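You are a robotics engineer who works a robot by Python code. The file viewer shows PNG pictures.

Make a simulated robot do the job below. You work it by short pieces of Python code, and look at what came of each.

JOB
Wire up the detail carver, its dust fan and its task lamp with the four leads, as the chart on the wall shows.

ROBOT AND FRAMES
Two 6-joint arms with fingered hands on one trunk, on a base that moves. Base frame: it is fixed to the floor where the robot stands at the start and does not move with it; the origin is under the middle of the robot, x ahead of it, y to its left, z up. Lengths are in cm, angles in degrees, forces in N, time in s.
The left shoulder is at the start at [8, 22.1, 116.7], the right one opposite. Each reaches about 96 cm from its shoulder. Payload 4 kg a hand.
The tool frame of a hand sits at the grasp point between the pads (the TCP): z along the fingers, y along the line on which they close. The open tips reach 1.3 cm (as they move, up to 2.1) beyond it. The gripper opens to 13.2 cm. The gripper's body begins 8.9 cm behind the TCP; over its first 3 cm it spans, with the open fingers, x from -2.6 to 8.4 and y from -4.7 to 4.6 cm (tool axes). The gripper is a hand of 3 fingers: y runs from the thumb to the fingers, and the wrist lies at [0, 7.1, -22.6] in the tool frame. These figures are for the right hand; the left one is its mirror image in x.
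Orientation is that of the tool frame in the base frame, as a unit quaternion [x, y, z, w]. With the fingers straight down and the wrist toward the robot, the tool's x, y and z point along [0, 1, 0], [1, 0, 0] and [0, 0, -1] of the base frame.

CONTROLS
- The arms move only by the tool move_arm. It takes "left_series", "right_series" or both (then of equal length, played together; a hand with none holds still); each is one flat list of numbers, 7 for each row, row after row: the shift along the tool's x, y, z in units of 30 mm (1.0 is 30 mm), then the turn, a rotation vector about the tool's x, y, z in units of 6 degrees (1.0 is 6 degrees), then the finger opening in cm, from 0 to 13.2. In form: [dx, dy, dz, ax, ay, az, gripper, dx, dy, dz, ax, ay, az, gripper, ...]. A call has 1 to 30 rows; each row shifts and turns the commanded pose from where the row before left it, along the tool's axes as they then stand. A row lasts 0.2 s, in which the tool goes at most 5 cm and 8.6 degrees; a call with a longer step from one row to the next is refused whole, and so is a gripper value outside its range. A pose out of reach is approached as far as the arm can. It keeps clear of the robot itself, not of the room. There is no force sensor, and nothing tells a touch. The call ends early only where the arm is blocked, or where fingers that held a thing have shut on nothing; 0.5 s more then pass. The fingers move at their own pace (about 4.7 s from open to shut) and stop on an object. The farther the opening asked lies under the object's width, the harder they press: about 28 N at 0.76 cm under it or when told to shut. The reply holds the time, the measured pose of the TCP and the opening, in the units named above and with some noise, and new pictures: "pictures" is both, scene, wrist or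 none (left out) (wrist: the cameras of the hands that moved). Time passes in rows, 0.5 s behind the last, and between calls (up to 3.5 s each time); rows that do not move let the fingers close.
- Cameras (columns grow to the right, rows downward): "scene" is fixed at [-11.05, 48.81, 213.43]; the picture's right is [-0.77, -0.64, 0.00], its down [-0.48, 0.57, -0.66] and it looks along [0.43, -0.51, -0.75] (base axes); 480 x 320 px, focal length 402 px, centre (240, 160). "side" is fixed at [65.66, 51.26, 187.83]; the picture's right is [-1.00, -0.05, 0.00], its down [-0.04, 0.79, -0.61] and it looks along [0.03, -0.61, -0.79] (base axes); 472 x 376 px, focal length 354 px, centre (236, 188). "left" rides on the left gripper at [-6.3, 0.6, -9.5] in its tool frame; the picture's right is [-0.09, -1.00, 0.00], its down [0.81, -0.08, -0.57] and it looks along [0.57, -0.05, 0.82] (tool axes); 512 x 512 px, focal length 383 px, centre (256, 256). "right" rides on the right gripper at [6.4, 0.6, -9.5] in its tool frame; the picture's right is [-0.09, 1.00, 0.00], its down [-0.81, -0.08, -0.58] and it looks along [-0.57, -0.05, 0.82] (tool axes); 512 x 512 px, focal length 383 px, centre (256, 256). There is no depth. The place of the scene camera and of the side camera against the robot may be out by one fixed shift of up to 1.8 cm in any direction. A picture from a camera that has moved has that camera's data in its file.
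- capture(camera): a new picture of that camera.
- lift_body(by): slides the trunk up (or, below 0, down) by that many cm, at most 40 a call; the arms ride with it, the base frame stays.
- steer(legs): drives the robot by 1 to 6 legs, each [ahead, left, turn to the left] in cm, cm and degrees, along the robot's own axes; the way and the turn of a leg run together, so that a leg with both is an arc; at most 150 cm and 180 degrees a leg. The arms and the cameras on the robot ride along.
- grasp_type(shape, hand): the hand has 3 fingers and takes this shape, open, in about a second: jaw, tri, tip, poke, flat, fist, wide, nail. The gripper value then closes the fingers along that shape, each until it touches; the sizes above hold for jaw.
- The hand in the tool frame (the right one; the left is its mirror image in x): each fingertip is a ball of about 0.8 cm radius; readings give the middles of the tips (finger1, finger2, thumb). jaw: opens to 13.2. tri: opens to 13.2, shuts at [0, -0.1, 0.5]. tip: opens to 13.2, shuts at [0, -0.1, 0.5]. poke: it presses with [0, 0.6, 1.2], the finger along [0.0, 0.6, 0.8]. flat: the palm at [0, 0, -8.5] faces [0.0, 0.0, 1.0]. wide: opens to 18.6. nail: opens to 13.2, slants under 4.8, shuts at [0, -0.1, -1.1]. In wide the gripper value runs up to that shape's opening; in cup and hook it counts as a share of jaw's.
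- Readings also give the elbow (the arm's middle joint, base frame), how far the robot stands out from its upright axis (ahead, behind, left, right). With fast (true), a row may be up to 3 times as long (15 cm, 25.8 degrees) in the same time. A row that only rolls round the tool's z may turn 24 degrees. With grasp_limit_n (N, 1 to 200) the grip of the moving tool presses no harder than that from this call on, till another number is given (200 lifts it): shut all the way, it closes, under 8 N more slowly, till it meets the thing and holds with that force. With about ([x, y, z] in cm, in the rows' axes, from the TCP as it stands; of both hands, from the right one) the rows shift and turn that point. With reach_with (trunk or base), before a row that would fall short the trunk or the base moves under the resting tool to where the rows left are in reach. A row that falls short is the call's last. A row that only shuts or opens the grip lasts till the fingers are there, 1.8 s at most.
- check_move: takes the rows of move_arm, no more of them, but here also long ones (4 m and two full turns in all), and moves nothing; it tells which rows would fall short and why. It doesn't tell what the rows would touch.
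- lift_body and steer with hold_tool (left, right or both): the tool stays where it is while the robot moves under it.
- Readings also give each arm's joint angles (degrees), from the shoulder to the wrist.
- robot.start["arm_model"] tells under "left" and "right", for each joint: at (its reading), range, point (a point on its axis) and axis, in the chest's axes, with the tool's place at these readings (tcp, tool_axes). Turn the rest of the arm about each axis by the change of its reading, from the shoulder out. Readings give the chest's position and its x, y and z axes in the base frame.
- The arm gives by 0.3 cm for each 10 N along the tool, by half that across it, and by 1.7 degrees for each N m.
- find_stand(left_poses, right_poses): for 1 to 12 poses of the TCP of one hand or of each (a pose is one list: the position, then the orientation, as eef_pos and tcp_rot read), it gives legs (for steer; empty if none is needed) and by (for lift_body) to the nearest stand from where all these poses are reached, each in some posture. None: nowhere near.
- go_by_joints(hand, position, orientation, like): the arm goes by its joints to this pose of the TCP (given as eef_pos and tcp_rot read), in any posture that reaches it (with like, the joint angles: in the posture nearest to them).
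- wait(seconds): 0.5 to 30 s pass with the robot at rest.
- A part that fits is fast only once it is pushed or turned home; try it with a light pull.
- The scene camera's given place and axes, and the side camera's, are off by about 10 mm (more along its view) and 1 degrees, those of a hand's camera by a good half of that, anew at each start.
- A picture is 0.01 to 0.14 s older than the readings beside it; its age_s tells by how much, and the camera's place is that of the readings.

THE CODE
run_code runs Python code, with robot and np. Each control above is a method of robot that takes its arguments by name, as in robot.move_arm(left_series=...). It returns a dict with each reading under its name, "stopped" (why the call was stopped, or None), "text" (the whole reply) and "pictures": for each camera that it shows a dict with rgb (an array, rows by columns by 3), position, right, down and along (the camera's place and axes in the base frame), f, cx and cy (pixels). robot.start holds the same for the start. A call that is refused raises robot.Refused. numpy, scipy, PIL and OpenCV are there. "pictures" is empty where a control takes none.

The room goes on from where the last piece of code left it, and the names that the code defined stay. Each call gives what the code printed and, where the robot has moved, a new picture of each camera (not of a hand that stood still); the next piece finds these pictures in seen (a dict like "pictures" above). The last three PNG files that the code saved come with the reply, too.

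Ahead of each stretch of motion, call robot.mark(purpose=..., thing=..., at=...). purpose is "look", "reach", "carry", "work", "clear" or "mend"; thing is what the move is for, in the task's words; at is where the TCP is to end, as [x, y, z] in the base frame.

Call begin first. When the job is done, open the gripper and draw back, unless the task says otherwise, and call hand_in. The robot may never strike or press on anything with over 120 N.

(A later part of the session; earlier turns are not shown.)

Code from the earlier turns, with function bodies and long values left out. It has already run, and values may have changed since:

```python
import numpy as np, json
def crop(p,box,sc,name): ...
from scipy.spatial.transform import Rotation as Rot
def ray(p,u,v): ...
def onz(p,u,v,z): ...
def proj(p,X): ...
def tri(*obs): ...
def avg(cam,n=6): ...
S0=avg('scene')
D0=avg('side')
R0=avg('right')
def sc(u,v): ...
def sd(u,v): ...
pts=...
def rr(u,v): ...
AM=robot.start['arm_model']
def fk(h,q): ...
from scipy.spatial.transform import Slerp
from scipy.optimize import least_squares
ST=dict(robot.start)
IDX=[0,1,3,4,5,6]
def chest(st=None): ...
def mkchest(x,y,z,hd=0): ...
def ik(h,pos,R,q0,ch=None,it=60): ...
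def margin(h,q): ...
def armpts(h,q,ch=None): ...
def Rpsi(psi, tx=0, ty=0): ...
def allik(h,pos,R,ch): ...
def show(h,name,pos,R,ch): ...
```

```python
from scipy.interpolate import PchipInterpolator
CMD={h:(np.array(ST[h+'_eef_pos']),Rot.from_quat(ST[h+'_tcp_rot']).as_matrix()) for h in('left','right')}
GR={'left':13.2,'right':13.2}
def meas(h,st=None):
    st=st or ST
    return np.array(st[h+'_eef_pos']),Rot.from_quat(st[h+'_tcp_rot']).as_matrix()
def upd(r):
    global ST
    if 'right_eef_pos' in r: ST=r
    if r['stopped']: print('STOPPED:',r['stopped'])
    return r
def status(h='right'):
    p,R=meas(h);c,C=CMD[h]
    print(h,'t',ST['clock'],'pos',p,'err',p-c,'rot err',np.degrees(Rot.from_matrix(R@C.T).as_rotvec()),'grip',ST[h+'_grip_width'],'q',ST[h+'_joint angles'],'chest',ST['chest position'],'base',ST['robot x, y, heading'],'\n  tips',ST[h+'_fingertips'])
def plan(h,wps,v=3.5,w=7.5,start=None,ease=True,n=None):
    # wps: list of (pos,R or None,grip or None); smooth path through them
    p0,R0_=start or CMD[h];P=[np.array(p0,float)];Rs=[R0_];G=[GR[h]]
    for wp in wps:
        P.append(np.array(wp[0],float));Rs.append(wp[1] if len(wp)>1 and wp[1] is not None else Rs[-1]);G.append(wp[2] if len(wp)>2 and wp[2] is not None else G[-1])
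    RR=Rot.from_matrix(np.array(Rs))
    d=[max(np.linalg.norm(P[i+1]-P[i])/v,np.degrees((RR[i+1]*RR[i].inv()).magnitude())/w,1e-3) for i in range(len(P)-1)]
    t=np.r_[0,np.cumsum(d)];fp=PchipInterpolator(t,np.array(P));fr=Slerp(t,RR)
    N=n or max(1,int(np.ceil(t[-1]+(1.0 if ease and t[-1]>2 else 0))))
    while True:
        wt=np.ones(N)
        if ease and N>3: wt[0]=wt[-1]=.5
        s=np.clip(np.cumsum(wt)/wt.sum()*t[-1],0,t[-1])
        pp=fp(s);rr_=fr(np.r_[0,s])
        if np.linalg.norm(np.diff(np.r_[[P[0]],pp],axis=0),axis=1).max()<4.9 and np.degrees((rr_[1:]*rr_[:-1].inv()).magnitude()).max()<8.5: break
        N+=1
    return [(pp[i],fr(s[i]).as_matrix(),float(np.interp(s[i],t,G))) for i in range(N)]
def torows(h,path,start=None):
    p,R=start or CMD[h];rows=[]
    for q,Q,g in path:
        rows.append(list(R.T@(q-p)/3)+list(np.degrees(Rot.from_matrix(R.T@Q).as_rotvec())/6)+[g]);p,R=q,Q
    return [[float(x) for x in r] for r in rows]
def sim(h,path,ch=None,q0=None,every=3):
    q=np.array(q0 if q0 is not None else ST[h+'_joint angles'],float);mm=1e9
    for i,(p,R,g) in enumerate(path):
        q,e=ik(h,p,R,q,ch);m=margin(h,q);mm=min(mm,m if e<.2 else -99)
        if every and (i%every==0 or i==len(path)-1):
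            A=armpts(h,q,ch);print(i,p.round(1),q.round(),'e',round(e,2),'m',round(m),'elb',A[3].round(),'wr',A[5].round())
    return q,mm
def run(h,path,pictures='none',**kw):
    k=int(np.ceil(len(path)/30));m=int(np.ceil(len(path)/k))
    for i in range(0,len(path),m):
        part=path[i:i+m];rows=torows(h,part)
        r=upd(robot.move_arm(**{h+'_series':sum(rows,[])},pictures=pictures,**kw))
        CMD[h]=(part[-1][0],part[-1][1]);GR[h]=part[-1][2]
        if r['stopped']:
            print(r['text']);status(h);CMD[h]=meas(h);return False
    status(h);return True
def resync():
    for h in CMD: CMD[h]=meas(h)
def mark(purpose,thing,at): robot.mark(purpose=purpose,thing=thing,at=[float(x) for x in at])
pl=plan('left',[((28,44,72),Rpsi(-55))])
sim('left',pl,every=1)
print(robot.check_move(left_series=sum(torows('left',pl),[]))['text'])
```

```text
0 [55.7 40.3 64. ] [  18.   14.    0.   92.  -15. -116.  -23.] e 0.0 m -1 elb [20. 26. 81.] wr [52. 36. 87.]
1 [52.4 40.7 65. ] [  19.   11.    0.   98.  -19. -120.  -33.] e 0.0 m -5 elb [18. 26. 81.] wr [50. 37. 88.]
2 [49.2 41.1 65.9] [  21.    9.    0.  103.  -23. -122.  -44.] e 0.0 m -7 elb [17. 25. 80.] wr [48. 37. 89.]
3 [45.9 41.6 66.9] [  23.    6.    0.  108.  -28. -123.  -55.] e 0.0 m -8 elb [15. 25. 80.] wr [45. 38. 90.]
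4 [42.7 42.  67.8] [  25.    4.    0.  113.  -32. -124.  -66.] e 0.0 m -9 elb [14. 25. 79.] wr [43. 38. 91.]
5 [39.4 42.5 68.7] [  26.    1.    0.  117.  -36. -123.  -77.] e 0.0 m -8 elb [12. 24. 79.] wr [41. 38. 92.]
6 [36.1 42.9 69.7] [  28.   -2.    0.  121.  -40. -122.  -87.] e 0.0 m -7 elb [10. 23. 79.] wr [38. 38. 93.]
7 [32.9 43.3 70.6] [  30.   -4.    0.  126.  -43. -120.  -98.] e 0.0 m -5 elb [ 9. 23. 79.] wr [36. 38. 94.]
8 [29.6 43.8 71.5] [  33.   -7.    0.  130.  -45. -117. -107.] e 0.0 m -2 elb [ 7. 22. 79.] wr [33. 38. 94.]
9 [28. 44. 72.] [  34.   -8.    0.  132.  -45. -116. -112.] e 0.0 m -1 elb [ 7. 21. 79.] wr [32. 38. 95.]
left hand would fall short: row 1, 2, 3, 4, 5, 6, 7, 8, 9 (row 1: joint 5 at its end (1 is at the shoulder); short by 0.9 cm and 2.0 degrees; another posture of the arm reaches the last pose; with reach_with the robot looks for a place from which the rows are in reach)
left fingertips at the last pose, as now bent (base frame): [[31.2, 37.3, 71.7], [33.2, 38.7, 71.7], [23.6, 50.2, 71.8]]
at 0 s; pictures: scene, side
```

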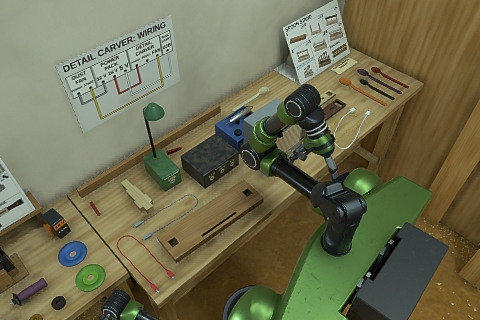

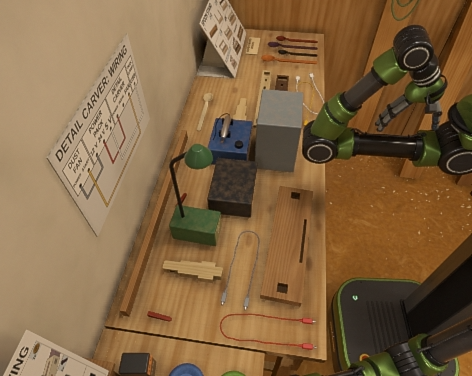

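```python
def jplan(h,qs,g=None,ch=None,q0=None,v=3.8,w=7.8,K=12):
    c,C=ch or chest();q=np.array(q0 if q0 is not None else ST[h+'_joint angles'],float);wps=[]
    g0=GR[h];g=g0 if g is None else g;k=0
    for q1 in qs:
        for s in np.linspace(0,1,K+1)[1:]:
            k+=1;x,T,P,A=fk(h,q+(np.array(q1)-q)*s);wps.append((C@x+c,C@T,g0+(g-g0)*k/(K*len(qs))))
        q=np.array(q1,float)
    return wps
qL,e=ik('left',(31,43,71),Rpsi(-85,0,18),[34,-8,0,132,-45,-116,-112]);print(qL,e)
pl=plan('left',jplan('left',[qL]));sim('left',pl,every=1)
print(robot.check_move(left_series=sum(torows('left',pl),[]))['text'])
ch=mkchest(0,0,145)
show('right','pre',(46,-48,121),Rpsi(175),ch)
qR=allik('right',(46,-48,121),Rpsi(175),ch)
for q in qR:
    print(q)
    for w in jplan('right',[q],ch=ch): print(w[0])
```

```text
[  38.45  -22.76    0.    139.23  -24.32  -80.26 -120.62] 0.0009336090001100467
0 [56.6 40.3 63.7] [  18.   14.    0.   92.  -14. -113.  -23.] e 0.0 m 2 elb [20. 26. 81.] wr [52. 36. 87.]
1 [55.2 40.7 63.9] [  20.   10.    0.   96.  -15. -110.  -32.] e 0.0 m 5 elb [18. 26. 80.] wr [50. 37. 87.]
2 [53.6 40.9 64.1] [  22.    7.    0.  101.  -16. -107.  -41.] e 0.0 m 8 elb [16. 25. 80.] wr [47. 38. 87.]
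3 [51.7 41.1 64.5] [  24.    4.    0.  105.  -17. -104.  -49.] e 0.0 m 11 elb [14. 25. 79.] wr [45. 38. 87.]
4 [49.7 41.3 64.9] [  25.    0.    0.  109.  -18. -101.  -58.] e 0.0 m 14 elb [12. 24. 79.] wr [42. 38. 87.]
5 [47.5 41.5 65.4] [ 27.  -3.   0. 113. -19. -99. -67.] e 0.0 m 16 elb [10. 23. 79.] wr [39. 38. 87.]
6 [45.1 41.6 66. ] [ 29.  -6.   0. 117. -20. -96. -75.] e 0.0 m 19 elb [ 8. 22. 79.] wr [37. 38. 88.]
7 [42.7 41.8 66.7] [ 31.  -9.   0. 121. -20. -93. -84.] e 0.0 m 22 elb [ 6. 21. 79.] wr [35. 38. 89.]
8 [40.2 42.  67.4] [ 32. -12.   0. 125. -21. -90. -92.] e 0.0 m 22 elb [ 4. 20. 79.] wr [32. 38. 89.]
9 [37.6 42.2 68.3] [  34.  -15.    0.  129.  -22.  -87. -100.] e 0.0 m 18 elb [ 3. 19. 79.] wr [30. 37. 90.]
10 [35.  42.5 69.3] [  36.  -18.    0.  133.  -23.  -84. -108.] e 0.0 m 14 elb [ 1. 17. 80.] wr [28. 36. 91.]
11 [32.3 42.8 70.4] [  38.  -21.    0.  137.  -24.  -82. -117.] e 0.0 m 10 elb [ 0. 16. 80.] wr [26. 36. 92.]
12 [31. 43. 71.] [  38.  -23.    0.  139.  -24.  -80. -121.] e 0.0 m 8 elb [-1. 15. 81.] wr [25. 35. 92.]
every row is in reach
left fingertips at the last pose, as now bent (base frame): [[30.6, 35.6, 70.3], [32.9, 35.8, 71.1], [30.4, 50.5, 70.8]]
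right pre 
    [  39.   30.    0.  125.   24. -118.  164.] m -3 elbow [ 25. -36. 114.] wrist [ 39. -47. 144.]
    [  39.   29.    0.  125. -156.  118.  -16.] m -3 elbow [ 25. -36. 114.] wrist [ 39. -47. 144.]
[  39.28   29.51    0.    124.96   24.03 -117.69  164.06]
[ 16.89 -27.34 153.94]
[ 12.86 -29.95 160.65]
[ 12.88 -32.59 169.19]
[ 17.62 -35.67 177.29]
[ 26.47 -39.44 182.49]
[ 37.64 -43.82 182.89]
[ 48.64 -48.28 177.73]
[ 56.98 -52.01 167.63]
[ 60.9  -54.14 154.46]
[ 59.79 -54.12 140.76]
[ 54.31 -51.89 129.  ]
[ 46. -48. 121.]
[  39.27   29.5     0.    124.96 -155.98  117.66  -15.94]
[ 24.96 -21.1  149.72]
[ 27.71 -18.4  149.1 ]
[ 31.42 -16.7  148.46]
[ 35.81 -16.25 147.54]
[ 40.44 -17.2  146.13]
[ 44.86 -19.55 144.09]
[ 48.58 -23.15 141.36]
[ 51.19 -27.74 137.96]
[ 52.35 -32.95 134.01]
[ 51.88 -38.36 129.71]
[ 49.72 -43.51 125.28]
[ 46. -48. 121.]
at 0 s; pictures: scene, side
```

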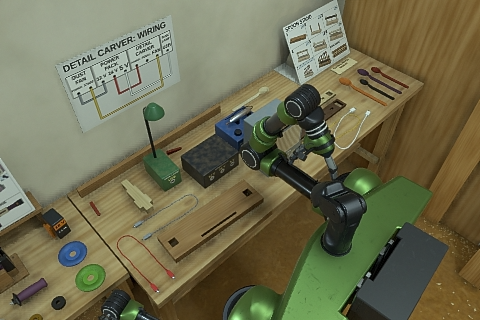

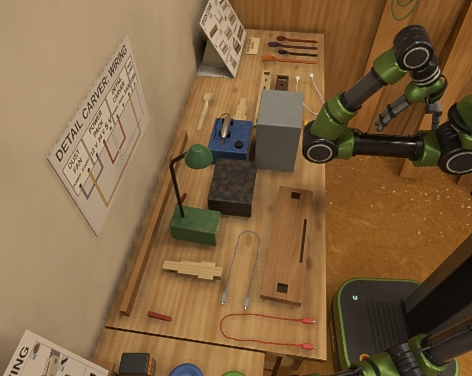

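```python
qL,e=ik('left',(34,42,71),Rpsi(-85,0,18),qL)
pl=plan('left',jplan('left',[qL]))
mark('clear','left hand out from under the table',(34,42,71))
ok=run('left',pl)
if ok:
    mark('reach','dust fan',(55.5,-50.5,101))
    r=upd(robot.lift_body(by=30));print(r['text']);resync()
```

```text
left t 3.2 pos [34.08 41.98 71.12] err [ 0.08 -0.02  0.12] rot err [0.36 0.05 0.05] grip 13.21 q [32.0, -19.4, 0.0, 137.2, -28.2, -83.8, -115.9] chest [0.25, -0.08, 116.77] base [-0.11, -0.01, 0.1] 
  tips [[-1.2, 7.44, 0.55], [1.24, 7.4, 0.5], [-0.01, -7.44, 0.33]]
clock: 7.5
left_eef_pos: [33.98, 42.0, 101.15]
left_tcp_rot: [0.987, 0.043, 0.156, -0.009]
left_grip_width: 13.21
left_shape: jaw
left_fingertips: [[-1.2, 7.44, 0.55], [1.24, 7.4, 0.5], [-0.01, -7.44, 0.33]]
left_joint angles: [32.0, -19.5, 0.0, 137.3, -28.1, -83.8, -115.9]
left_elbow: [0.28, 17.48, 110.13]
right_eef_pos: [23.66, -24.41, 152.09]
right_tcp_rot: [0.707, 0.707, 0.0, -0.001]
right_grip_width: 13.19
right_shape: jaw
right_fingertips: [[1.22, 7.35, 0.56], [-1.15, 7.45, 0.5], [-0.02, -7.53, 0.41]]
right_joint angles: [5.9, 79.7, 0.0, 132.4, 4.0, 108.0, -3.3]
right_elbow: [45.39, -25.89, 143.39]
trunk travel left (down, up): [-72.0, 12.0]
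robot x, y, heading: [-0.11, -0.01, 0.1]
stands out: [53.1, 29.0, 50.8, 31.4]
chest position: [0.29, -0.01, 146.78]
chest axes: [[1.0, 0.0, -0.0018], [0.0, 1.0, 0.0], [0.0018, 0.0, 1.0]]
at 7 s; pictures: scene, right, left, side
```

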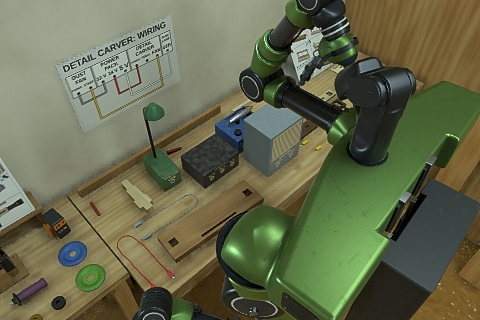

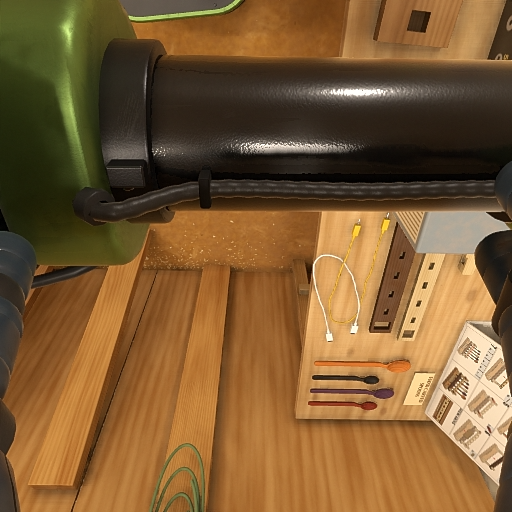

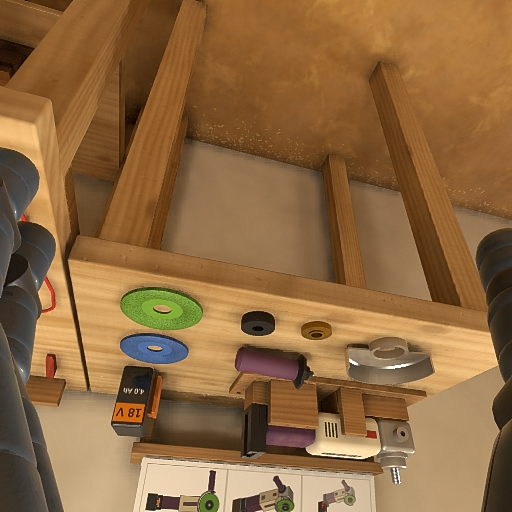

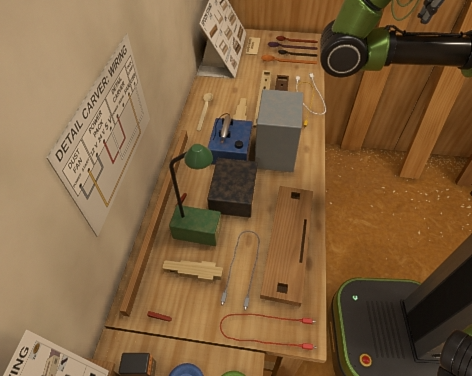

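```python
S1=avg('scene');D1=avg('side');R1=avg('right');L1=avg('left')
crop(S1,(200,90,320,190),9,'a.png')
crop(D1,(200,70,340,190),8,'b.png')
crop(R1,(290,200,490,360),6,'c.png')
```

```text
at 7 s; pictures: a.png, b.png, c.png
```

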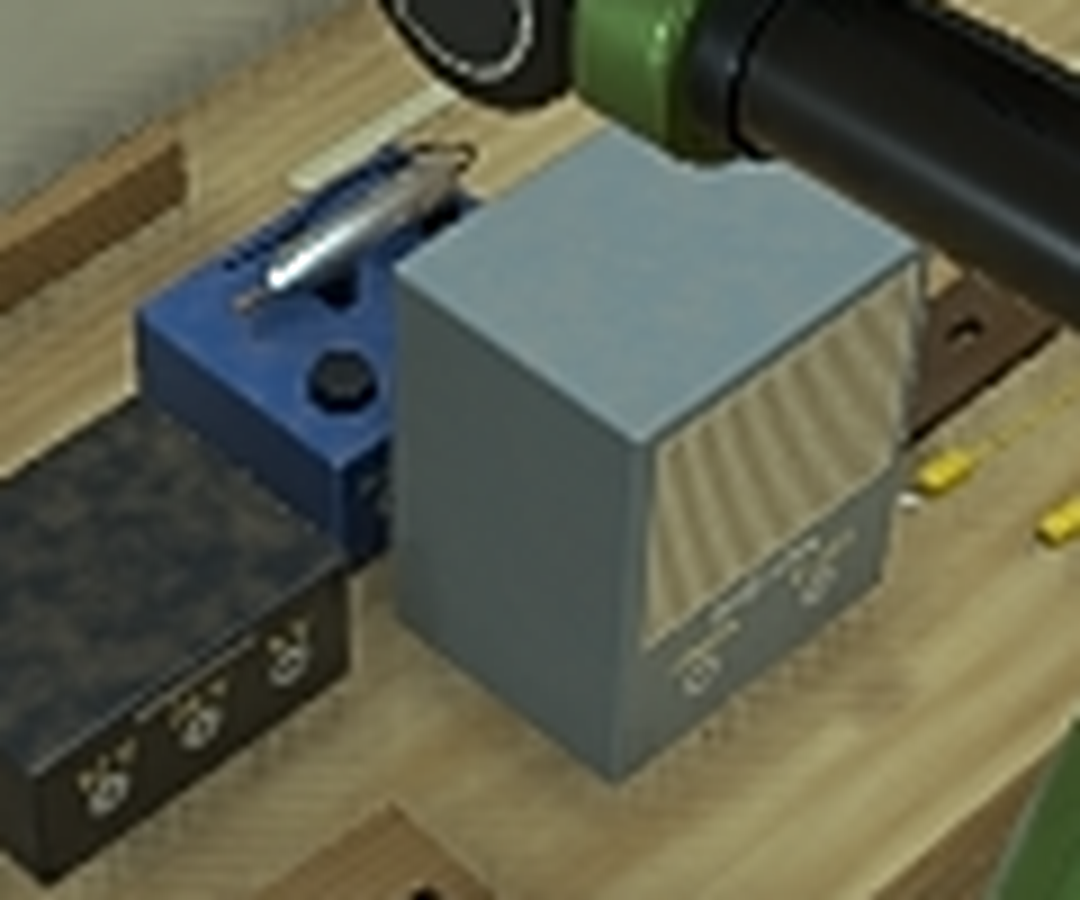

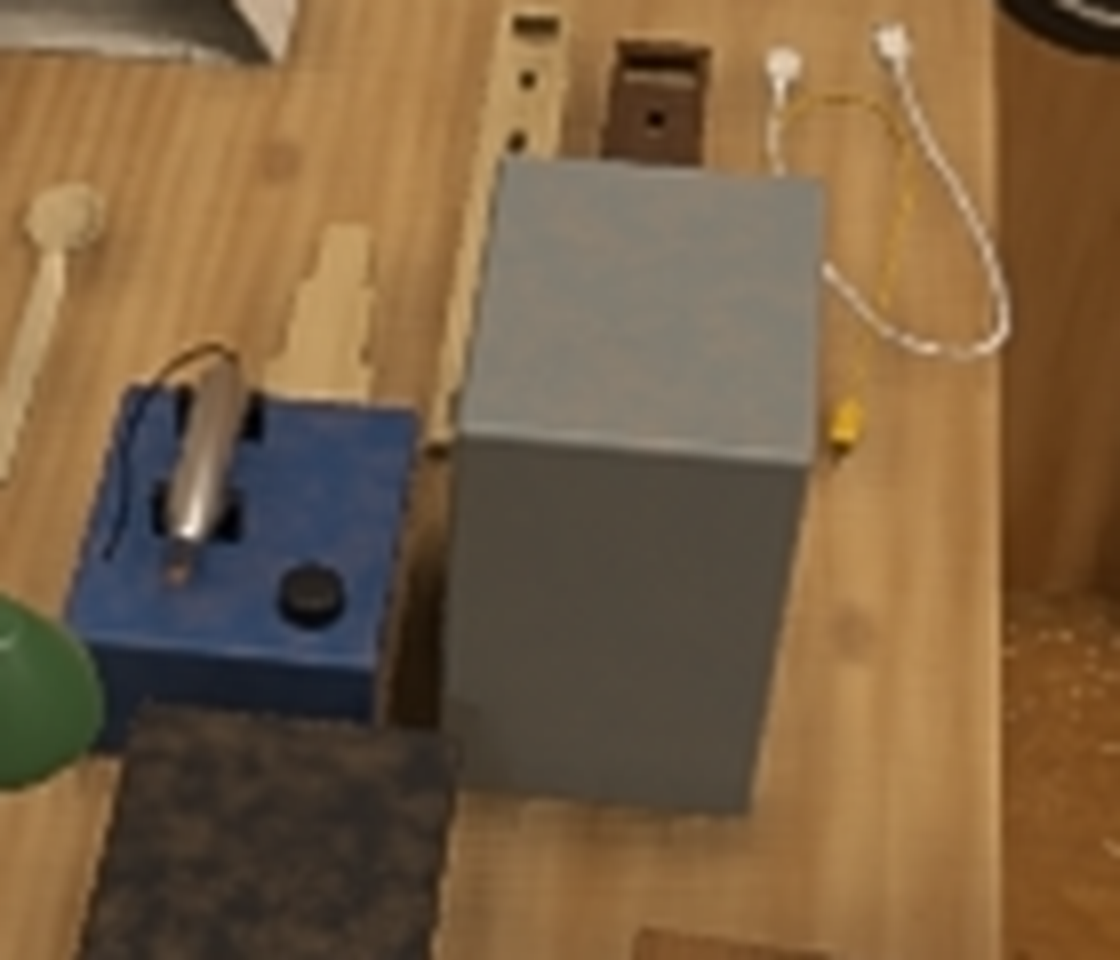

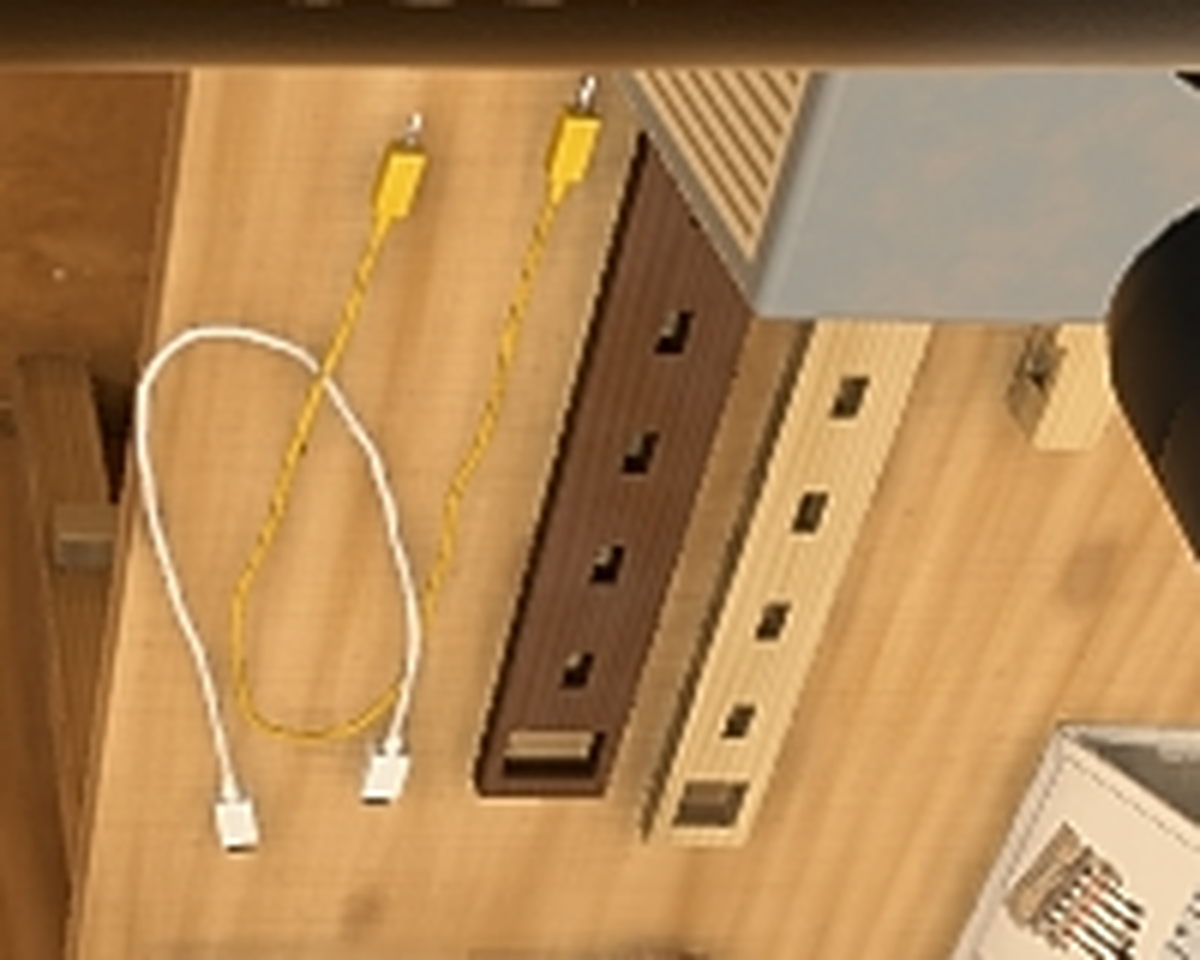

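```python
def sc1(u,v): return (S1,200+u/9,90+v/9)
def sd1(u,v): return (D1,200+u/8,70+v/8)
def r1(u,v): return (R1,290+u/6,200+v/6)
for k,o in dict(BL=(sc1(395,268),sd1(457,434)),FL=(sc1(640,445),sd1(813,467)),FR=(sc1(925,250),sd1(826,180)),FLb=(sc1(615,785),sd1(748,814)),BLb=(sc1(397,615),sd1(440,790)),y1=(sc1(1065,522),sd1(846,423))).items(): print(k,*tri(*o))
for k,o in dict(w1=(rr(333,925),r1(385,775)),w2=(rr(201,958),r1(236,822)),y1=(rr(380,497),r1(401,182)),y2=(rr(543,470),r1(574,148)),dark=(rr(524,948),r1(606,796))).items(): print(k,*tri(*o))
print(onz(*r1(755,318),105),onz(*r1(1110,322),105))
ch=chest()
show('right','pre',(54,-50,114),Rpsi(175,15),ch);print(Rpsi(175,15))
show('right','pre',(55,-50,112),Rpsi(175),ch)
```

```text
BL [ 63.02 -41.81 104.87] [0.21823393851940365, 0.2182339385194084]
FL [ 47.92 -39.58 105.56] [0.12433480175582454, 0.12433480175584706]
FR [ 46.   -58.05 105.6 ] [0.5706408633100852, 0.5706408633100679]
FLb [ 47.8  -39.62  83.05] [0.21194645022257044, 0.21194645022259587]
BLb [ 62.81 -41.84  81.8 ] [0.46056524145287053, 0.46056524145288785]
y1 [ 41.04 -67.49  83.19] [0.12394043938464161, 0.12394043938463371]
w1 [ 44.07 -97.92  86.41] [0.020832536226601958, 0.020832536226606427]
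w2 [  37.22 -100.27   86.56] [0.05687340340656173, 0.05687340340656906]
y1 [ 42.87 -65.7   86.44] [0.05868078310987561, 0.058680783109865395]
y2 [ 49.33 -64.82  86.36] [0.045146076406181304, 0.045146076406194766]
dark [ 53.86 -98.97  87.58] [0.07543901384708766, 0.075439013847084]
[ 49.13 -59.67 105.  ] [ 59.73 -60.77 105.  ]
right pre 
    [ 39.  19.   0. 116.  27. -85. 157.] m 15 elbow [ 20. -32. 113.] wrist [ 41. -49. 134.]
    [  39.   19.    0.  116. -153.   85.  -23.] m 11 elbow [ 20. -32. 113.] wrist [ 41. -49. 134.]
[[-0.09 -0.96  0.26]
 [-1.    0.08 -0.02]
 [ 0.   -0.26 -0.97]]
right pre 
    [ 34.  26.   0. 105.  18. -95. 158.] m 14 elbow [ 25. -33. 115.] wrist [ 48. -49. 135.]
    [  34.   26.    0.  105. -162.   95.  -22.] m 2 elbow [ 25. -33. 115.] wrist [ 48. -49. 135.]
at 7 s; pictures: none, as the robot has not moved
```

```python
pos=(53,-51,120);R=Rpsi(172,15)
qs=allik('right',pos,R,chest());print(qs)
mark('reach','dust fan',(55.5,-49,103))
try:
    r=upd(robot.go_by_joints(hand='right',position=list(map(float,pos)),orientation=Rot.from_matrix(R).as_quat().tolist(),like=qs[0].tolist()))
    print(r['text']);CMD['right']=(np.array(pos,float),R);status()
except robot.Refused as e: print('refused',e)
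```

```text
[array([ 39.88,  24.96,   0.  , 119.32,  25.66, -93.46, 161.98]), array([  39.87,   24.94,    0.  ,  119.31, -154.35,   93.43,  -18.02])]
refused it found no way there; nothing moved
at 7 s; pictures: scene, side
```

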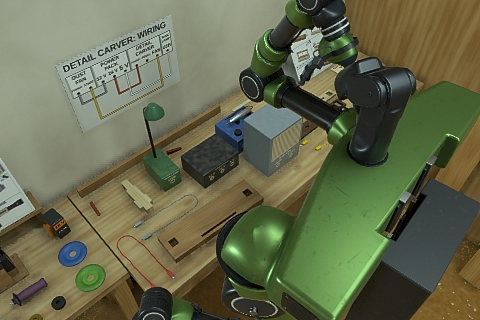

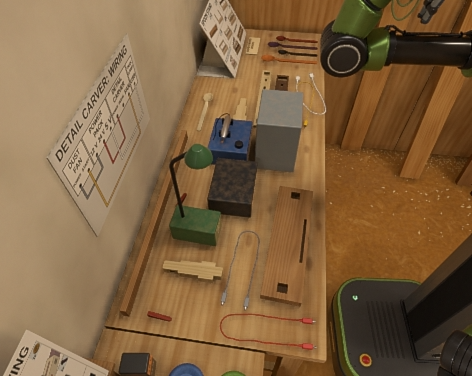

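```python
q0=np.array(ST['right_joint angles']);c,C=chest();qe=qs[0]
def dev(qa,qb):
    X=np.array([C@fk('right',qa+(qb-qa)*s)[0]+c for s in np.linspace(0,1,15)])
    d=X[-1]-X[0];t=np.clip((X-X[0])@d/(d@d),0,1)
    return np.linalg.norm(X-X[0]-t[:,None]*d,axis=1).max(),np.linalg.norm(np.diff(X,axis=0),axis=1).sum(),X
res=[]
for q2 in(10,20,30):
  for q4 in(85,95,105,115):
    for q5 in(0,30,60):
      for q6 in(-15,-30):
        qm=np.array([35,q2,0,q4,q5,q6,150.]);d,l,X=dev(q0,qm);d2,l2,X2=dev(qm,qe);res.append((round(d,1),round(l+l2),round(d2,1),X2[:,2].min().round(),qm,X[-1]))
res.sort(key=lambda r:r[0])
for r in res[:25]: print(r)
```

```text
(np.float64(27.3), 128, np.float64(6.1), np.float64(120.0), array([ 35.,  30.,   0., 115.,   0., -15., 150.]), array([ 59.88, -64.  , 150.09]))
(np.float64(28.1), 121, np.float64(4.9), np.float64(120.0), array([ 35.,  20.,   0., 115.,   0., -15., 150.]), array([ 59.53, -63.74, 138.49]))
(np.float64(28.7), 116, np.float64(3.9), np.float64(120.0), array([ 35.,  10.,   0., 115.,   0., -15., 150.]), array([ 57.53, -62.33, 127.14]))
(np.float64(28.7), 127, np.float64(5.4), np.float64(120.0), array([ 35.,  30.,   0., 115.,  30., -15., 150.]), array([ 64.36, -58.3 , 149.82]))
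(np.float64(29.3), 120, np.float64(4.3), np.float64(120.0), array([ 35.,  20.,   0., 115.,  30., -15., 150.]), array([ 63.96, -58.01, 138.15]))
(np.float64(29.7), 128, np.float64(5.9), np.float64(120.0), array([ 35.,  30.,   0., 115.,  60., -15., 150.]), array([ 65.95, -51.46, 151.65]))
(np.float64(30.0), 132, np.float64(4.8), np.float64(120.0), array([ 35.,  30.,   0., 105.,   0., -15., 150.]), array([ 64.15, -66.98, 141.85]))
(np.float64(30.1), 115, np.float64(3.3), np.float64(120.0), array([ 35.,  10.,   0., 115.,  30., -15., 150.]), array([ 61.91, -56.56, 126.74]))
(np.float64(30.5), 131, np.float64(4.3), np.float64(120.0), array([ 35.,  30.,   0., 115.,   0., -30., 150.]), array([ 60.97, -64.76, 144.18]))
(np.float64(30.6), 122, np.float64(4.9), np.float64(120.0), array([ 35.,  20.,   0., 115.,  60., -15., 150.]), array([ 65.85, -51.38, 140.41]))
(np.float64(30.8), 127, np.float64(3.4), np.float64(120.0), array([ 35.,  20.,   0., 105.,   0., -15., 150.]), array([ 62.56, -65.85, 129.47]))
(np.float64(31.0), 131, np.float64(4.1), np.float64(120.0), array([ 35.,  30.,   0., 105.,  30., -15., 150.]), array([ 68.58, -61.25, 141.51]))
(np.float64(31.2), 125, np.float64(3.3), np.float64(120.0), array([ 35.,  20.,   0., 115.,   0., -30., 150.]), array([ 59.76, -63.9 , 132.44]))
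(np.float64(31.5), 117, np.float64(3.8), np.float64(120.0), array([ 35.,  10.,   0., 115.,  60., -15., 150.]), array([ 64.14, -50.18, 129.36]))
(np.float64(31.6), 124, np.float64(1.8), np.float64(117.0), array([ 35.,  10.,   0., 105.,   0., -15., 150.]), array([ 59.23, -63.51, 117.61]))
(np.float64(31.8), 131, np.float64(4.8), np.float64(120.0), array([ 35.,  30.,   0., 105.,  60., -15., 150.]), array([ 70.47, -54.62, 143.77]))
(np.float64(31.8), 130, np.float64(3.6), np.float64(120.0), array([ 35.,  30.,   0., 115.,  30., -30., 150.]), array([ 66.34, -56.94, 144.25]))
(np.float64(31.9), 122, np.float64(2.3), np.float64(119.0), array([ 35.,  10.,   0., 115.,   0., -30., 150.]), array([ 56.9 , -61.89, 121.13]))
(np.float64(31.9), 125, np.float64(2.9), np.float64(120.0), array([ 35.,  20.,   0., 105.,  30., -15., 150.]), array([ 66.94, -60.09, 129.07]))
(np.float64(32.3), 124, np.float64(2.6), np.float64(120.0), array([ 35.,  20.,   0., 115.,  30., -30., 150.]), array([ 65.14, -56.09, 132.52]))
(np.float64(32.8), 137, np.float64(3.3), np.float64(120.0), array([ 35.,  30.,   0.,  95.,   0., -15., 150.]), array([ 67.18, -69.09, 132.83]))
(np.float64(32.9), 124, np.float64(2.1), np.float64(117.0), array([ 35.,  10.,   0., 105.,  30., -15., 150.]), array([ 63.55, -57.7 , 117.17]))
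(np.float64(32.9), 132, np.float64(4.3), np.float64(120.0), array([ 35.,  30.,   0., 115.,  60., -30., 150.]), array([ 67.77, -48.  , 147.03]))
(np.float64(33.0), 126, np.float64(3.8), np.float64(120.0), array([ 35.,  20.,   0., 105.,  60., -15., 150.]), array([ 69.17, -53.7 , 131.69]))
(np.float64(33.2), 120, np.float64(1.3), np.float64(120.0), array([ 35.,  10.,   0., 115.,  30., -30., 150.]), array([ 62.28, -54.09, 121.22]))
at 7 s; pictures: none, as the robot has not moved
```

```python
Q=np.array([q0,[17,52,0,116,14,72,50],[30,30,0,114,24,0,115],qe]);fq=PchipInterpolator([0,1,2.1,3.1],Q)
wps=[]
for s in np.linspace(0,3.1,60)[1:]:
    x,T,P,A=fk('right',fq(s));wps.append((C@x+c,C@T))
wps[-1]=(np.array(pos,float),R)
pr=plan('right',wps,v=4.5,w=8.2);print(len(pr));sim('right',pr,every=2)
print(robot.check_move(right_series=sum(torows('right',pr[::-1][::2][::-1]),[]))['text'])
```

```text
39
0 [ 23.3 -25.1 152.4] [  6.  78.   0. 131.   4. 107.  -1.] e 0.0 m 8 elb [ 45. -26. 143.] wr [ 32. -25. 175.]
2 [ 22.7 -27.6 153.5] [  8.  73.   0. 128.   6. 103.   8.] e 0.0 m 12 elb [ 45. -27. 140.] wr [ 36. -26. 173.]
4 [ 22.4 -30.1 155.3] [ 10.  68.   0. 124.   8.  97.  16.] e 0.0 m 18 elb [ 44. -28. 136.] wr [ 40. -28. 171.]
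6 [ 22.5 -32.8 157.6] [ 12.  64.   0. 121.  10.  91.  25.] e 0.0 m 24 elb [ 42. -29. 134.] wr [ 44. -30. 168.]
8 [ 23.4 -35.6 160.4] [ 14.  59.   0. 118.  11.  84.  34.] e 0.0 m 29 elb [ 41. -30. 131.] wr [ 46. -32. 165.]
10 [ 25.2 -38.7 163.2] [ 16.  54.   0. 117.  13.  77.  44.] e 0.0 m 30 elb [ 39. -31. 128.] wr [ 48. -34. 161.]
12 [ 27.8 -42.  165.8] [ 18.  50.   0. 116.  15.  68.  54.] e 0.0 m 31 elb [ 38. -32. 126.] wr [ 49. -35. 158.]
14 [ 31.6 -45.4 167.8] [ 20.  46.   0. 115.  17.  59.  65.] e 0.0 m 32 elb [ 36. -32. 123.] wr [ 50. -37. 155.]
16 [ 36.5 -48.7 168.6] [ 22.  42.   0. 115.  18.  49.  74.] e 0.0 m 32 elb [ 34. -33. 122.] wr [ 50. -39. 152.]
18 [ 42.1 -51.9 167.9] [ 24.  39.   0. 115.  20.  39.  84.] e 0.0 m 32 elb [ 32. -33. 120.] wr [ 49. -40. 149.]
20 [ 48.  -54.7 165.7] [ 26.  35.   0. 114.  22.  28.  93.] e 0.0 m 33 elb [ 30. -33. 118.] wr [ 49. -42. 146.]
22 [ 53.6 -57.  162.1] [ 27.  33.   0. 114.  23.  17. 103.] e 0.0 m 33 elb [ 29. -33. 117.] wr [ 48. -43. 144.]
24 [ 58.5 -58.6 157.3] [ 29.  31.   0. 114.  24.   5. 111.] e 0.01 m 33 elb [ 27. -33. 116.] wr [ 47. -44. 142.]
26 [ 62.3 -59.5 151.7] [ 31.  29.   0. 114.  24.  -8. 120.] e 0.0 m 33 elb [ 26. -33. 116.] wr [ 47. -45. 141.]
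28 [ 64.6 -59.6 145.4] [ 33.  28.   0. 114.  25. -22. 129.] e 0.0 m 33 elb [ 26. -33. 115.] wr [ 46. -46. 140.]
30 [ 65.1 -58.8 138.9] [ 34.  27.   0. 115.  25. -36. 136.] e 0.0 m 32 elb [ 25. -34. 115.] wr [ 45. -47. 140.]
32 [ 64.  -57.4 132.5] [ 36.  26.   0. 116.  25. -51. 144.] e 0.0 m 28 elb [ 24. -34. 115.] wr [ 43. -48. 139.]
34 [ 61.2 -55.3 126.9] [ 37.  25.   0. 117.  26. -66. 151.] e 0.0 m 21 elb [ 24. -34. 115.] wr [ 42. -48. 139.]
36 [ 57.  -52.9 122.4] [ 39.  25.   0. 118.  26. -81. 157.] e 0.0 m 15 elb [ 23. -34. 114.] wr [ 41. -49. 140.]
38 [ 53. -51. 120.] [ 40.  25.   0. 119.  26. -93. 162.] e 0.0 m 10 elb [ 23. -34. 114.] wr [ 40. -49. 140.]
right hand would fall short: row 2, 14 (row 2: the arm would meet the robot's body; short by 2.9 cm and 16.0 degrees; another posture of the arm reaches the last pose; with reach_with the robot looks for a place from which the rows are in reach)
right fingertips at the last pose, as now bent (base frame): [[45.8, -51.3, 117.8], [46.2, -48.9, 117.8], [60.2, -52.1, 121.7]]
at 7 s; pictures: scene, side
```

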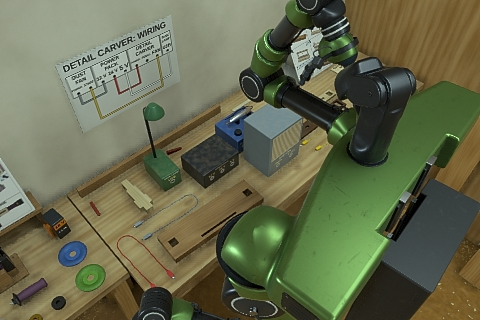

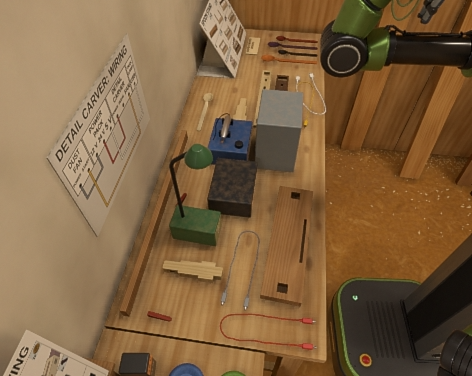

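```python
def jpath(h,Q,T=None,N=60):
    c,C=chest();Q=np.array(Q,float);T=T or list(range(len(Q)));fq=PchipInterpolator(T,Q);w=[]
    for s in np.linspace(0,T[-1],N)[1:]:
        x,Tt,P,A=fk(h,fq(s));w.append((C@x+c,C@Tt))
    return w
for q5 in (24,10,0):
    wps=jpath('right',[q0,[12,64,0,112,q5/2,85,20],[30,30,0,112,q5,0,115],qe],[0,.7,2.1,3.1]);wps[-1]=(np.array(pos,float),R)
    pr=plan('right',wps,v=4.5,w=8.2);print(len(pr));sim('right',pr,every=4 if q5==24 else 0)
    print(robot.check_move(right_series=sum(torows('right',pr[:30]),[]))['text'])
    print(robot.check_move(right_series=sum(torows('right',pr[1:20:2]+pr[20:40]),[]))['text'])
```

```text
38
0 [ 23.3 -24.9 152.9] [  6.  79.   0. 131.   5. 107.  -2.] e 0.0 m 8 elb [ 45. -26. 143.] wr [ 32. -25. 175.]
4 [ 24.2 -29.2 158.4] [  9.  71.   0. 117.   9.  96.   8.] e 0.0 m 19 elb [ 44. -28. 138.] wr [ 43. -28. 173.]
8 [ 26.  -35.3 163.6] [ 13.  62.   0. 112.  13.  81.  25.] e 0.0 m 34 elb [ 42. -30. 132.] wr [ 49. -32. 166.]
12 [ 30.4 -42.5 167.9] [ 17.  52.   0. 112.  17.  63.  46.] e 0.0 m 35 elb [ 38. -32. 127.] wr [ 51. -36. 158.]
16 [ 39.5 -49.7 169. ] [ 22.  43.   0. 112.  20.  45.  70.] e 0.0 m 35 elb [ 34. -33. 122.] wr [ 51. -39. 151.]
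20 [ 50.9 -55.8 164.5] [ 26.  35.   0. 112.  22.  25.  92.] e 0.0 m 35 elb [ 30. -33. 118.] wr [ 50. -42. 145.]
24 [ 60.7 -59.6 154.7] [ 30.  30.   0. 112.  26.   2. 111.] e 0.01 m 35 elb [ 27. -33. 116.] wr [ 48. -45. 141.]
28 [ 65.5 -59.9 142.2] [ 33.  28.   0. 113.  25. -26. 132.] e 0.0 m 34 elb [ 25. -34. 115.] wr [ 46. -47. 139.]
32 [ 63.3 -56.8 129.6] [ 37.  26.   0. 116.  25. -56. 147.] e 0.0 m 25 elb [ 24. -34. 115.] wr [ 43. -48. 139.]
36 [ 54.5 -51.7 120.7] [ 40.  25.   0. 119.  26. -89. 160.] e 0.0 m 12 elb [ 23. -34. 114.] wr [ 41. -49. 140.]
37 [ 53. -51. 120.] [ 40.  25.   0. 119.  26. -93. 162.] e 0.0 m 10 elb [ 23. -34. 114.] wr [ 40. -49. 140.]
right hand would fall short: row 26, 27, 28 (row 26: the arm can't take that pose from this posture; short by 2.7 cm and 7.0 degrees; another posture of the arm reaches the last pose; with reach_with the robot looks for a place from which the rows are in reach)
right fingertips at the last pose, as now bent (base frame): [[61.8, -62.2, 133.1], [62.9, -60.3, 132.1], [69.4, -58.1, 145.4]]
every row is in reach
right fingertips at the last pose, as now bent (base frame): [[45.8, -51.3, 117.7], [46.2, -48.9, 117.7], [60.2, -52.1, 121.7]]
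40
right hand would fall short: row 1, 27, 28, 29, 30 (row 1: the arm would meet the robot's body; short by 0.3 cm and 2.0 degrees; another posture of the arm reaches the last pose; with reach_with the robot looks for a place from which the rows are in reach)
right fingertips at the last pose, as now bent (base frame): [[59.2, -65.9, 138.5], [60.7, -64.6, 137.1], [67.2, -60.6, 150.0]]
every row is in reach
right fingertips at the last pose, as now bent (base frame): [[45.8, -51.3, 117.7], [46.2, -48.9, 117.7], [60.2, -52.1, 121.7]]
40
right hand would fall short: row 1, 2, 30 (row 1: the arm would meet the robot's body; short by 0.4 cm and 2.0 degrees; another posture of the arm reaches the last pose; with reach_with the robot looks for a place from which the rows are in reach)
right fingertips at the last pose, as now bent (base frame): [[56.6, -67.5, 138.6], [58.1, -66.5, 137.1], [66.0, -62.6, 149.1]]
right hand would fall short: row 1 (row 1: the arm would meet the robot's body; short by 1.0 cm and 6.0 degrees; another posture of the arm reaches the last pose; with reach_with the robot looks for a place from which the rows are in reach)
right fingertips at the last pose, as now bent (base frame): [[45.8, -51.3, 117.7], [46.1, -48.9, 117.7], [60.2, -52.1, 121.7]]
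at 7 s; pictures: scene, side
```

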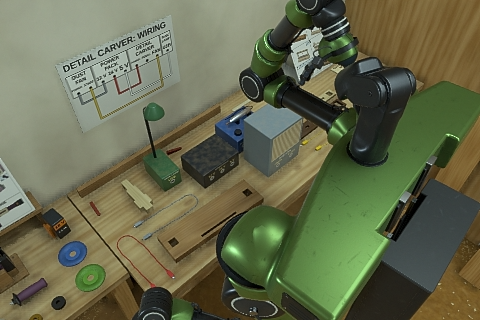

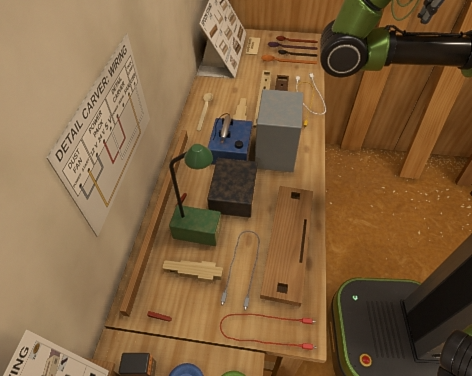

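```python
wps=jpath('right',[q0,[12,65,0,110,14,85,18],[30,30,0,112,24,0,115],qe],[0,.7,2.1,3.1])
pr=plan('right',wps,v=4.5,w=8.2)[:21];qm,_=sim('right',pr,every=10);print(dev(qm,qe)[:2])
t=robot.check_move(right_series=sum(torows('right',pr),[]))['text'];print(t)
if 'every row' in t:
    mark('reach','dust fan',(55.5,-49,103))
    if run('right',pr):
        r=upd(robot.go_by_joints(hand='right',position=list(map(float,pos)),orientation=Rot.from_matrix(R).as_quat().tolist(),like=qe.tolist()))
        CMD['right']=(np.array(pos,float),R)
        r=upd(robot.grasp_type(shape='wide',hand='right'));GR['right']=18.6;status()
        R2=avg('right');crop(R2,(0,0,512,512),2,'a.png')
```

```text
0 [ 23.3 -24.9 153. ] [  6.  79.   0. 130.   5. 107.  -2.] e 0.0 m 8 elb [ 45. -26. 143.] wr [ 32. -25. 175.]
10 [ 28.5 -39.5 166.5] [ 15.  58.   0. 110.  17.  72.  33.] e 0.0 m 37 elb [ 40. -31. 130.] wr [ 51. -34. 163.]
20 [ 51.4 -56.1 164.2] [ 26.  35.   0. 111.  23.  25.  92.] e 0.0 m 36 elb [ 30. -33. 118.] wr [ 50. -42. 145.]
(np.float64(14.277877414202877), np.float64(56.01486166866451))
every row is in reach
right fingertips at the last pose, as now bent (base frame): [[49.2, -60.9, 158.9], [51.6, -61.1, 158.7], [52.1, -51.9, 170.5]]
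right t 12.9 pos [ 51.22 -56.35 164.2 ] err [-0.15 -0.22  0.01] rot err [-0.04 -0.28  0.14] grip 13.19 q [26.0, 35.7, 0.0, 111.6, 23.1, 24.5, 92.0] chest [0.37, -0.13, 146.73] base [-0.11, -0.01, 0.1] 
  tips [[1.22, 7.35, 0.56], [-1.15, 7.45, 0.5], [-0.02, -7.53, 0.41]]
right t 17.6 pos [ 53.   -51.01 119.97] err [ 0.   -0.01 -0.03] rot err [0.13 0.09 0.25] grip 18.62 q [40.1, 25.1, 0.0, 119.8, 26.0, -94.1, 162.1] chest [0.33, -0.15, 146.73] base [-0.11, -0.01, 0.1] 
  tips [[1.21, 10.15, -1.37], [-1.17, 10.14, -1.34], [-0.11, -10.24, -1.48]]
at 18 s; pictures: scene, right, side, a.png
```

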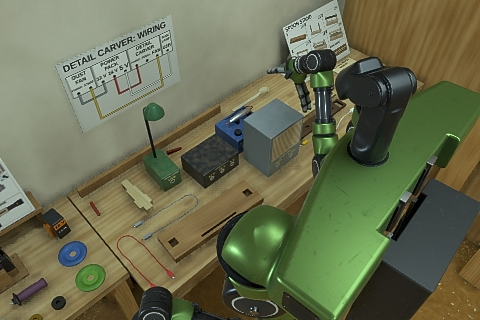

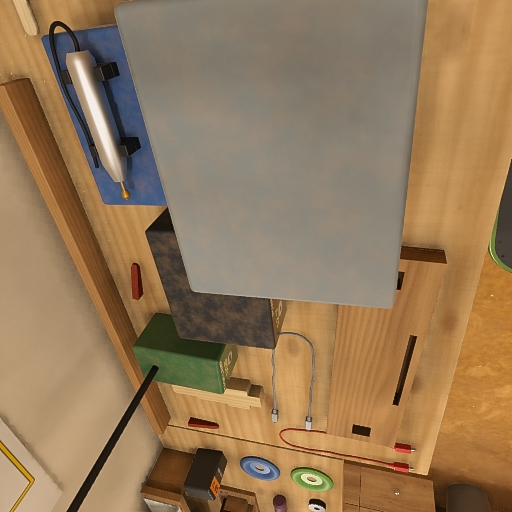

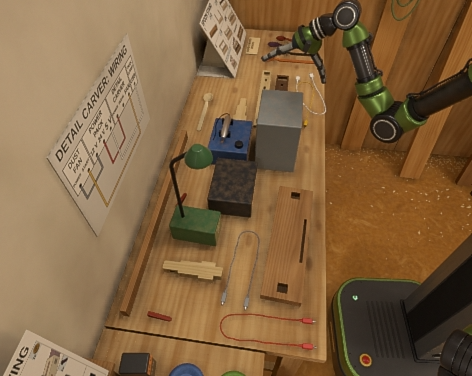

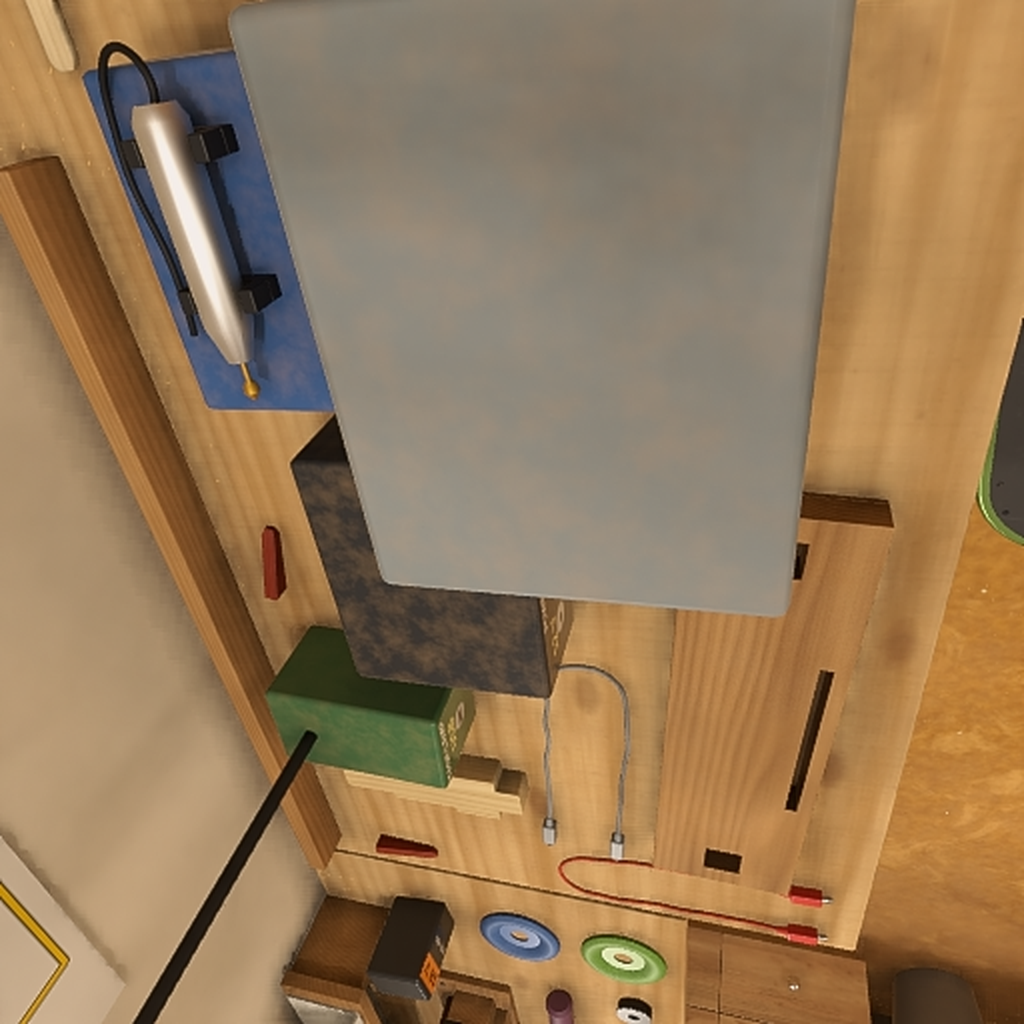

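```python
for p,n in((S0,'scene'),(S1,'scene'),(D0,'side'),(D1,'side'),(R0,'right'),(R1,'right'),(R2,'right'),(L1,'left')): p['cam']=n
CAL={n:np.zeros(6) for n in('scene','side','right','left')}
def cor(p,cal=None):
    v=(cal or CAL)[p['cam']];M=np.c_[p['right'],p['down'],p['along']];q=dict(p)
    U,_,Vt=np.linalg.svd(M);M=U@Vt
    q['position']=p['position']+M@v[:3];M=M@Rot.from_rotvec(np.radians(v[3:])).as_matrix()
    q['right'],q['down'],q['along']=M.T;return q
def r2(u,v): return (R2,u/2,v/2)
OB={k:list(v) for k,v in pts.items()}
OB['red1'].append(r2(806,897));OB['red2'].append(r2(802,934));OB['grey1'].append(r2(549,831));OB['grey2'].append(r2(617,846))
OB['benchcorner']+= [r2(858,950),(L1,51,100)]
OB['nb']=[sc(112,850),sd(540,1292),r2(686,921),(L1,68,258)]
OB['pack_FLtop'].append(r2(548,697));OB['pack_BLtop'].append(r2(360,674));OB['lamp_FLtop'].append(r2(446,787));OB['lamp_FRtop'].append(r2(435,720))
OB['blue_BLtop'].append(r2(208,408));OB['fan_BLtop']=[sc1(395,268),sd1(457,434),r2(385,582)]
OB['fan_BRtop']=[sc(708,155),sd1(503,154),r2(228,7)]
OB['fan_FLtop']=[sc1(640,445),sd1(813,467),r2(786,616)]
OB['fan_FRtop']=[sc1(925,250),sd1(826,180),r1(755,318)]
OB['fan_FLb']=[sc1(615,785),sd1(748,814)];OB['fan_FRb']=[sc1(882,580),rr(532,318)]
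OB['board3'].append(r2(893,527));OB['board1'].append(r2(654,868))
OB['white1']+=[rr(333,925),r1(385,775)];OB['white2']+=[rr(201,958),r1(236,822)]
OB['y1']=[rr(380,497),r1(401,182),sc1(1065,522),sd1(846,423)];OB['y2']=[rr(543,470),r1(574,148),sc1(945,472)]
OB['bluedisc']=[(S0,72.5,254),r2(519,937),(L1,154,345)];OB['greendisc']=[(S0,90.5,277.5),r2(623,959),(L1,162,305)]
OB['wedge']=[(S0,95.5,209),sd(118,1145),r2(406,846)];OB['wedge2']=[sc(297,363),r2(273,563)]
def BA(OB):
    names=list(CAL);keys=list(OB)
    X0=np.array([tri(*[(cor(p),u,v) for p,u,v in OB[k]])[0] for k in keys])
    sg={'scene':[1.3,1.3,1.8,1,1,1],'side':[1.3,1.3,1.8,1,1,1],'right':[.4,.4,.5,.5,.5,.5],'left':[.4,.4,.5,.5,.5,.5]}
    def f(x):
        cal={n:x[6*i:6*i+6] for i,n in enumerate(names)};X=x[24:].reshape(-1,3);r=[cal[n]/sg[n] for n in names];cc={}
        for k,P in zip(keys,X):
            for p,u,v in OB[k]:
                if id(p) not in cc: cc[id(p)]=cor(p,cal)
                r.append((proj(cc[id(p)],P)-[u,v])/.6)
        return np.concatenate(r)
    s=least_squares(f,np.r_[np.concatenate([CAL[n] for n in names]),X0.ravel()],loss='soft_l1')
    for i,n in enumerate(names): CAL[n]=s.x[6*i:6*i+6]
    print(CAL,np.sqrt(np.mean(s.fun**2)));return dict(zip(keys,s.x[24:].reshape(-1,3)))
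W=BA(OB)
for k,v in W.items(): print(k,v)
```

```text
{'scene': array([ 0.36, -0.07, -3.56,  0.39, -1.  , -0.19]), 'side': array([-0.8 , -0.9 , -2.06, -0.12, -0.4 ,  0.68]), 'right': array([ 0.03, -0.13,  0.43,  0.23, -0.05, -0.54]), 'left': array([-0.41,  0.76,  0.54, -0.02,  1.58, -1.  ])} 0.8415820459292797
red1 [48.59 18.59 85.12]
red2 [49.09 25.53 85.09]
grey1 [73.2  12.65 85.15]
grey2 [66.32 13.85 85.16]
white1 [ 44.26 -97.4   85.68]
white2 [ 37.44 -99.85  85.82]
benchcorner [43.7  28.95 83.78]
pack_FLtop [ 65.59 -16.56  93.13]
pack_BLtop [ 80.36 -17.9   93.06]
pack_FLbot [ 65.72 -16.48  85.59]
lamp_FLtop [76.82 -4.88 93.22]
lamp_FLbot [77.15 -4.93 85.12]
lamp_FRtop [ 75.63 -12.92  92.9 ]
blue_BLtop [ 82.42 -41.07  93.38]
blue_FLtop [ 67.41 -39.53  93.78]
knob [ 70.77 -43.11  94.76]
fan_BLtop [ 64.28 -39.46 107.93]
fan_BRtop [ 62.27 -58.47 107.97]
shade [ 79.49  -9.29 127.18]
board1 [62.12 12.58 87.68]
board2 [50.39 14.21 87.25]
board3 [ 43.35 -26.84  87.55]
board4 [ 55.23 -28.67  87.85]
nb [60.86 27.69 85.22]
fan_FLtop [ 49.38 -37.94 107.84]
fan_FRtop [ 47.5  -56.62 108.  ]
fan_FLb [ 49.51 -37.91  85.34]
fan_FRb [ 46.89 -55.47  86.82]
y1 [ 42.78 -65.18  86.  ]
y2 [ 49.14 -64.15  86.01]
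bluedisc [81.76 36.3  84.87]
greendisc [69.   37.28 84.97]
wedge [91.69 19.01 85.14]
wedge2 [ 90.86 -22.73  85.41]
at 18 s; pictures: none, as the robot has not moved
```

```python
D2=avg('side');S2=avg('scene');D2['cam']='side';S2['cam']='scene'
crop(D2,(250,0,370,100),9,'a.png');crop(S2,(255,40,345,125),10,'b.png')
p,R=meas('right')
for t in ST['right_fingertips']:
    X=p+R@t;print(X,(proj(cor(D2),X)-[250,0])*9,(proj(cor(S2),X)-[255,40])*10)
for uv in [(385,582),(786,616),(228,7),(855,0)]: print(onz(cor(R2),uv[0]/2,uv[1]/2,108))
for uv in [(1022,320),(978,480),(858,950)]: print(onz(cor(R2),uv[0]/2,uv[1]/2,85.2))
```

```text
[ 42.77 -50.84 118.68] [658.81 701.53] [533.28 679.35]
[ 43.11 -48.48 118.66] [656.21 740.43] [488.77 708.4 ]
[ 62.44 -52.19 124.03] [134.89 543.91] [139.68 335.04]
[ 64.23 -39.52 108.  ]
[ 49.38 -38.08 108.  ]
[ 62.25 -58.46 108.  ]
[ 47.59 -55.44 108.  ]
[ 37.57 -38.19  85.2 ]
[ 38.64 -28.43  85.2 ]
[43.89 26.74 85.2 ]
at 18 s; pictures: a.png, b.png
```

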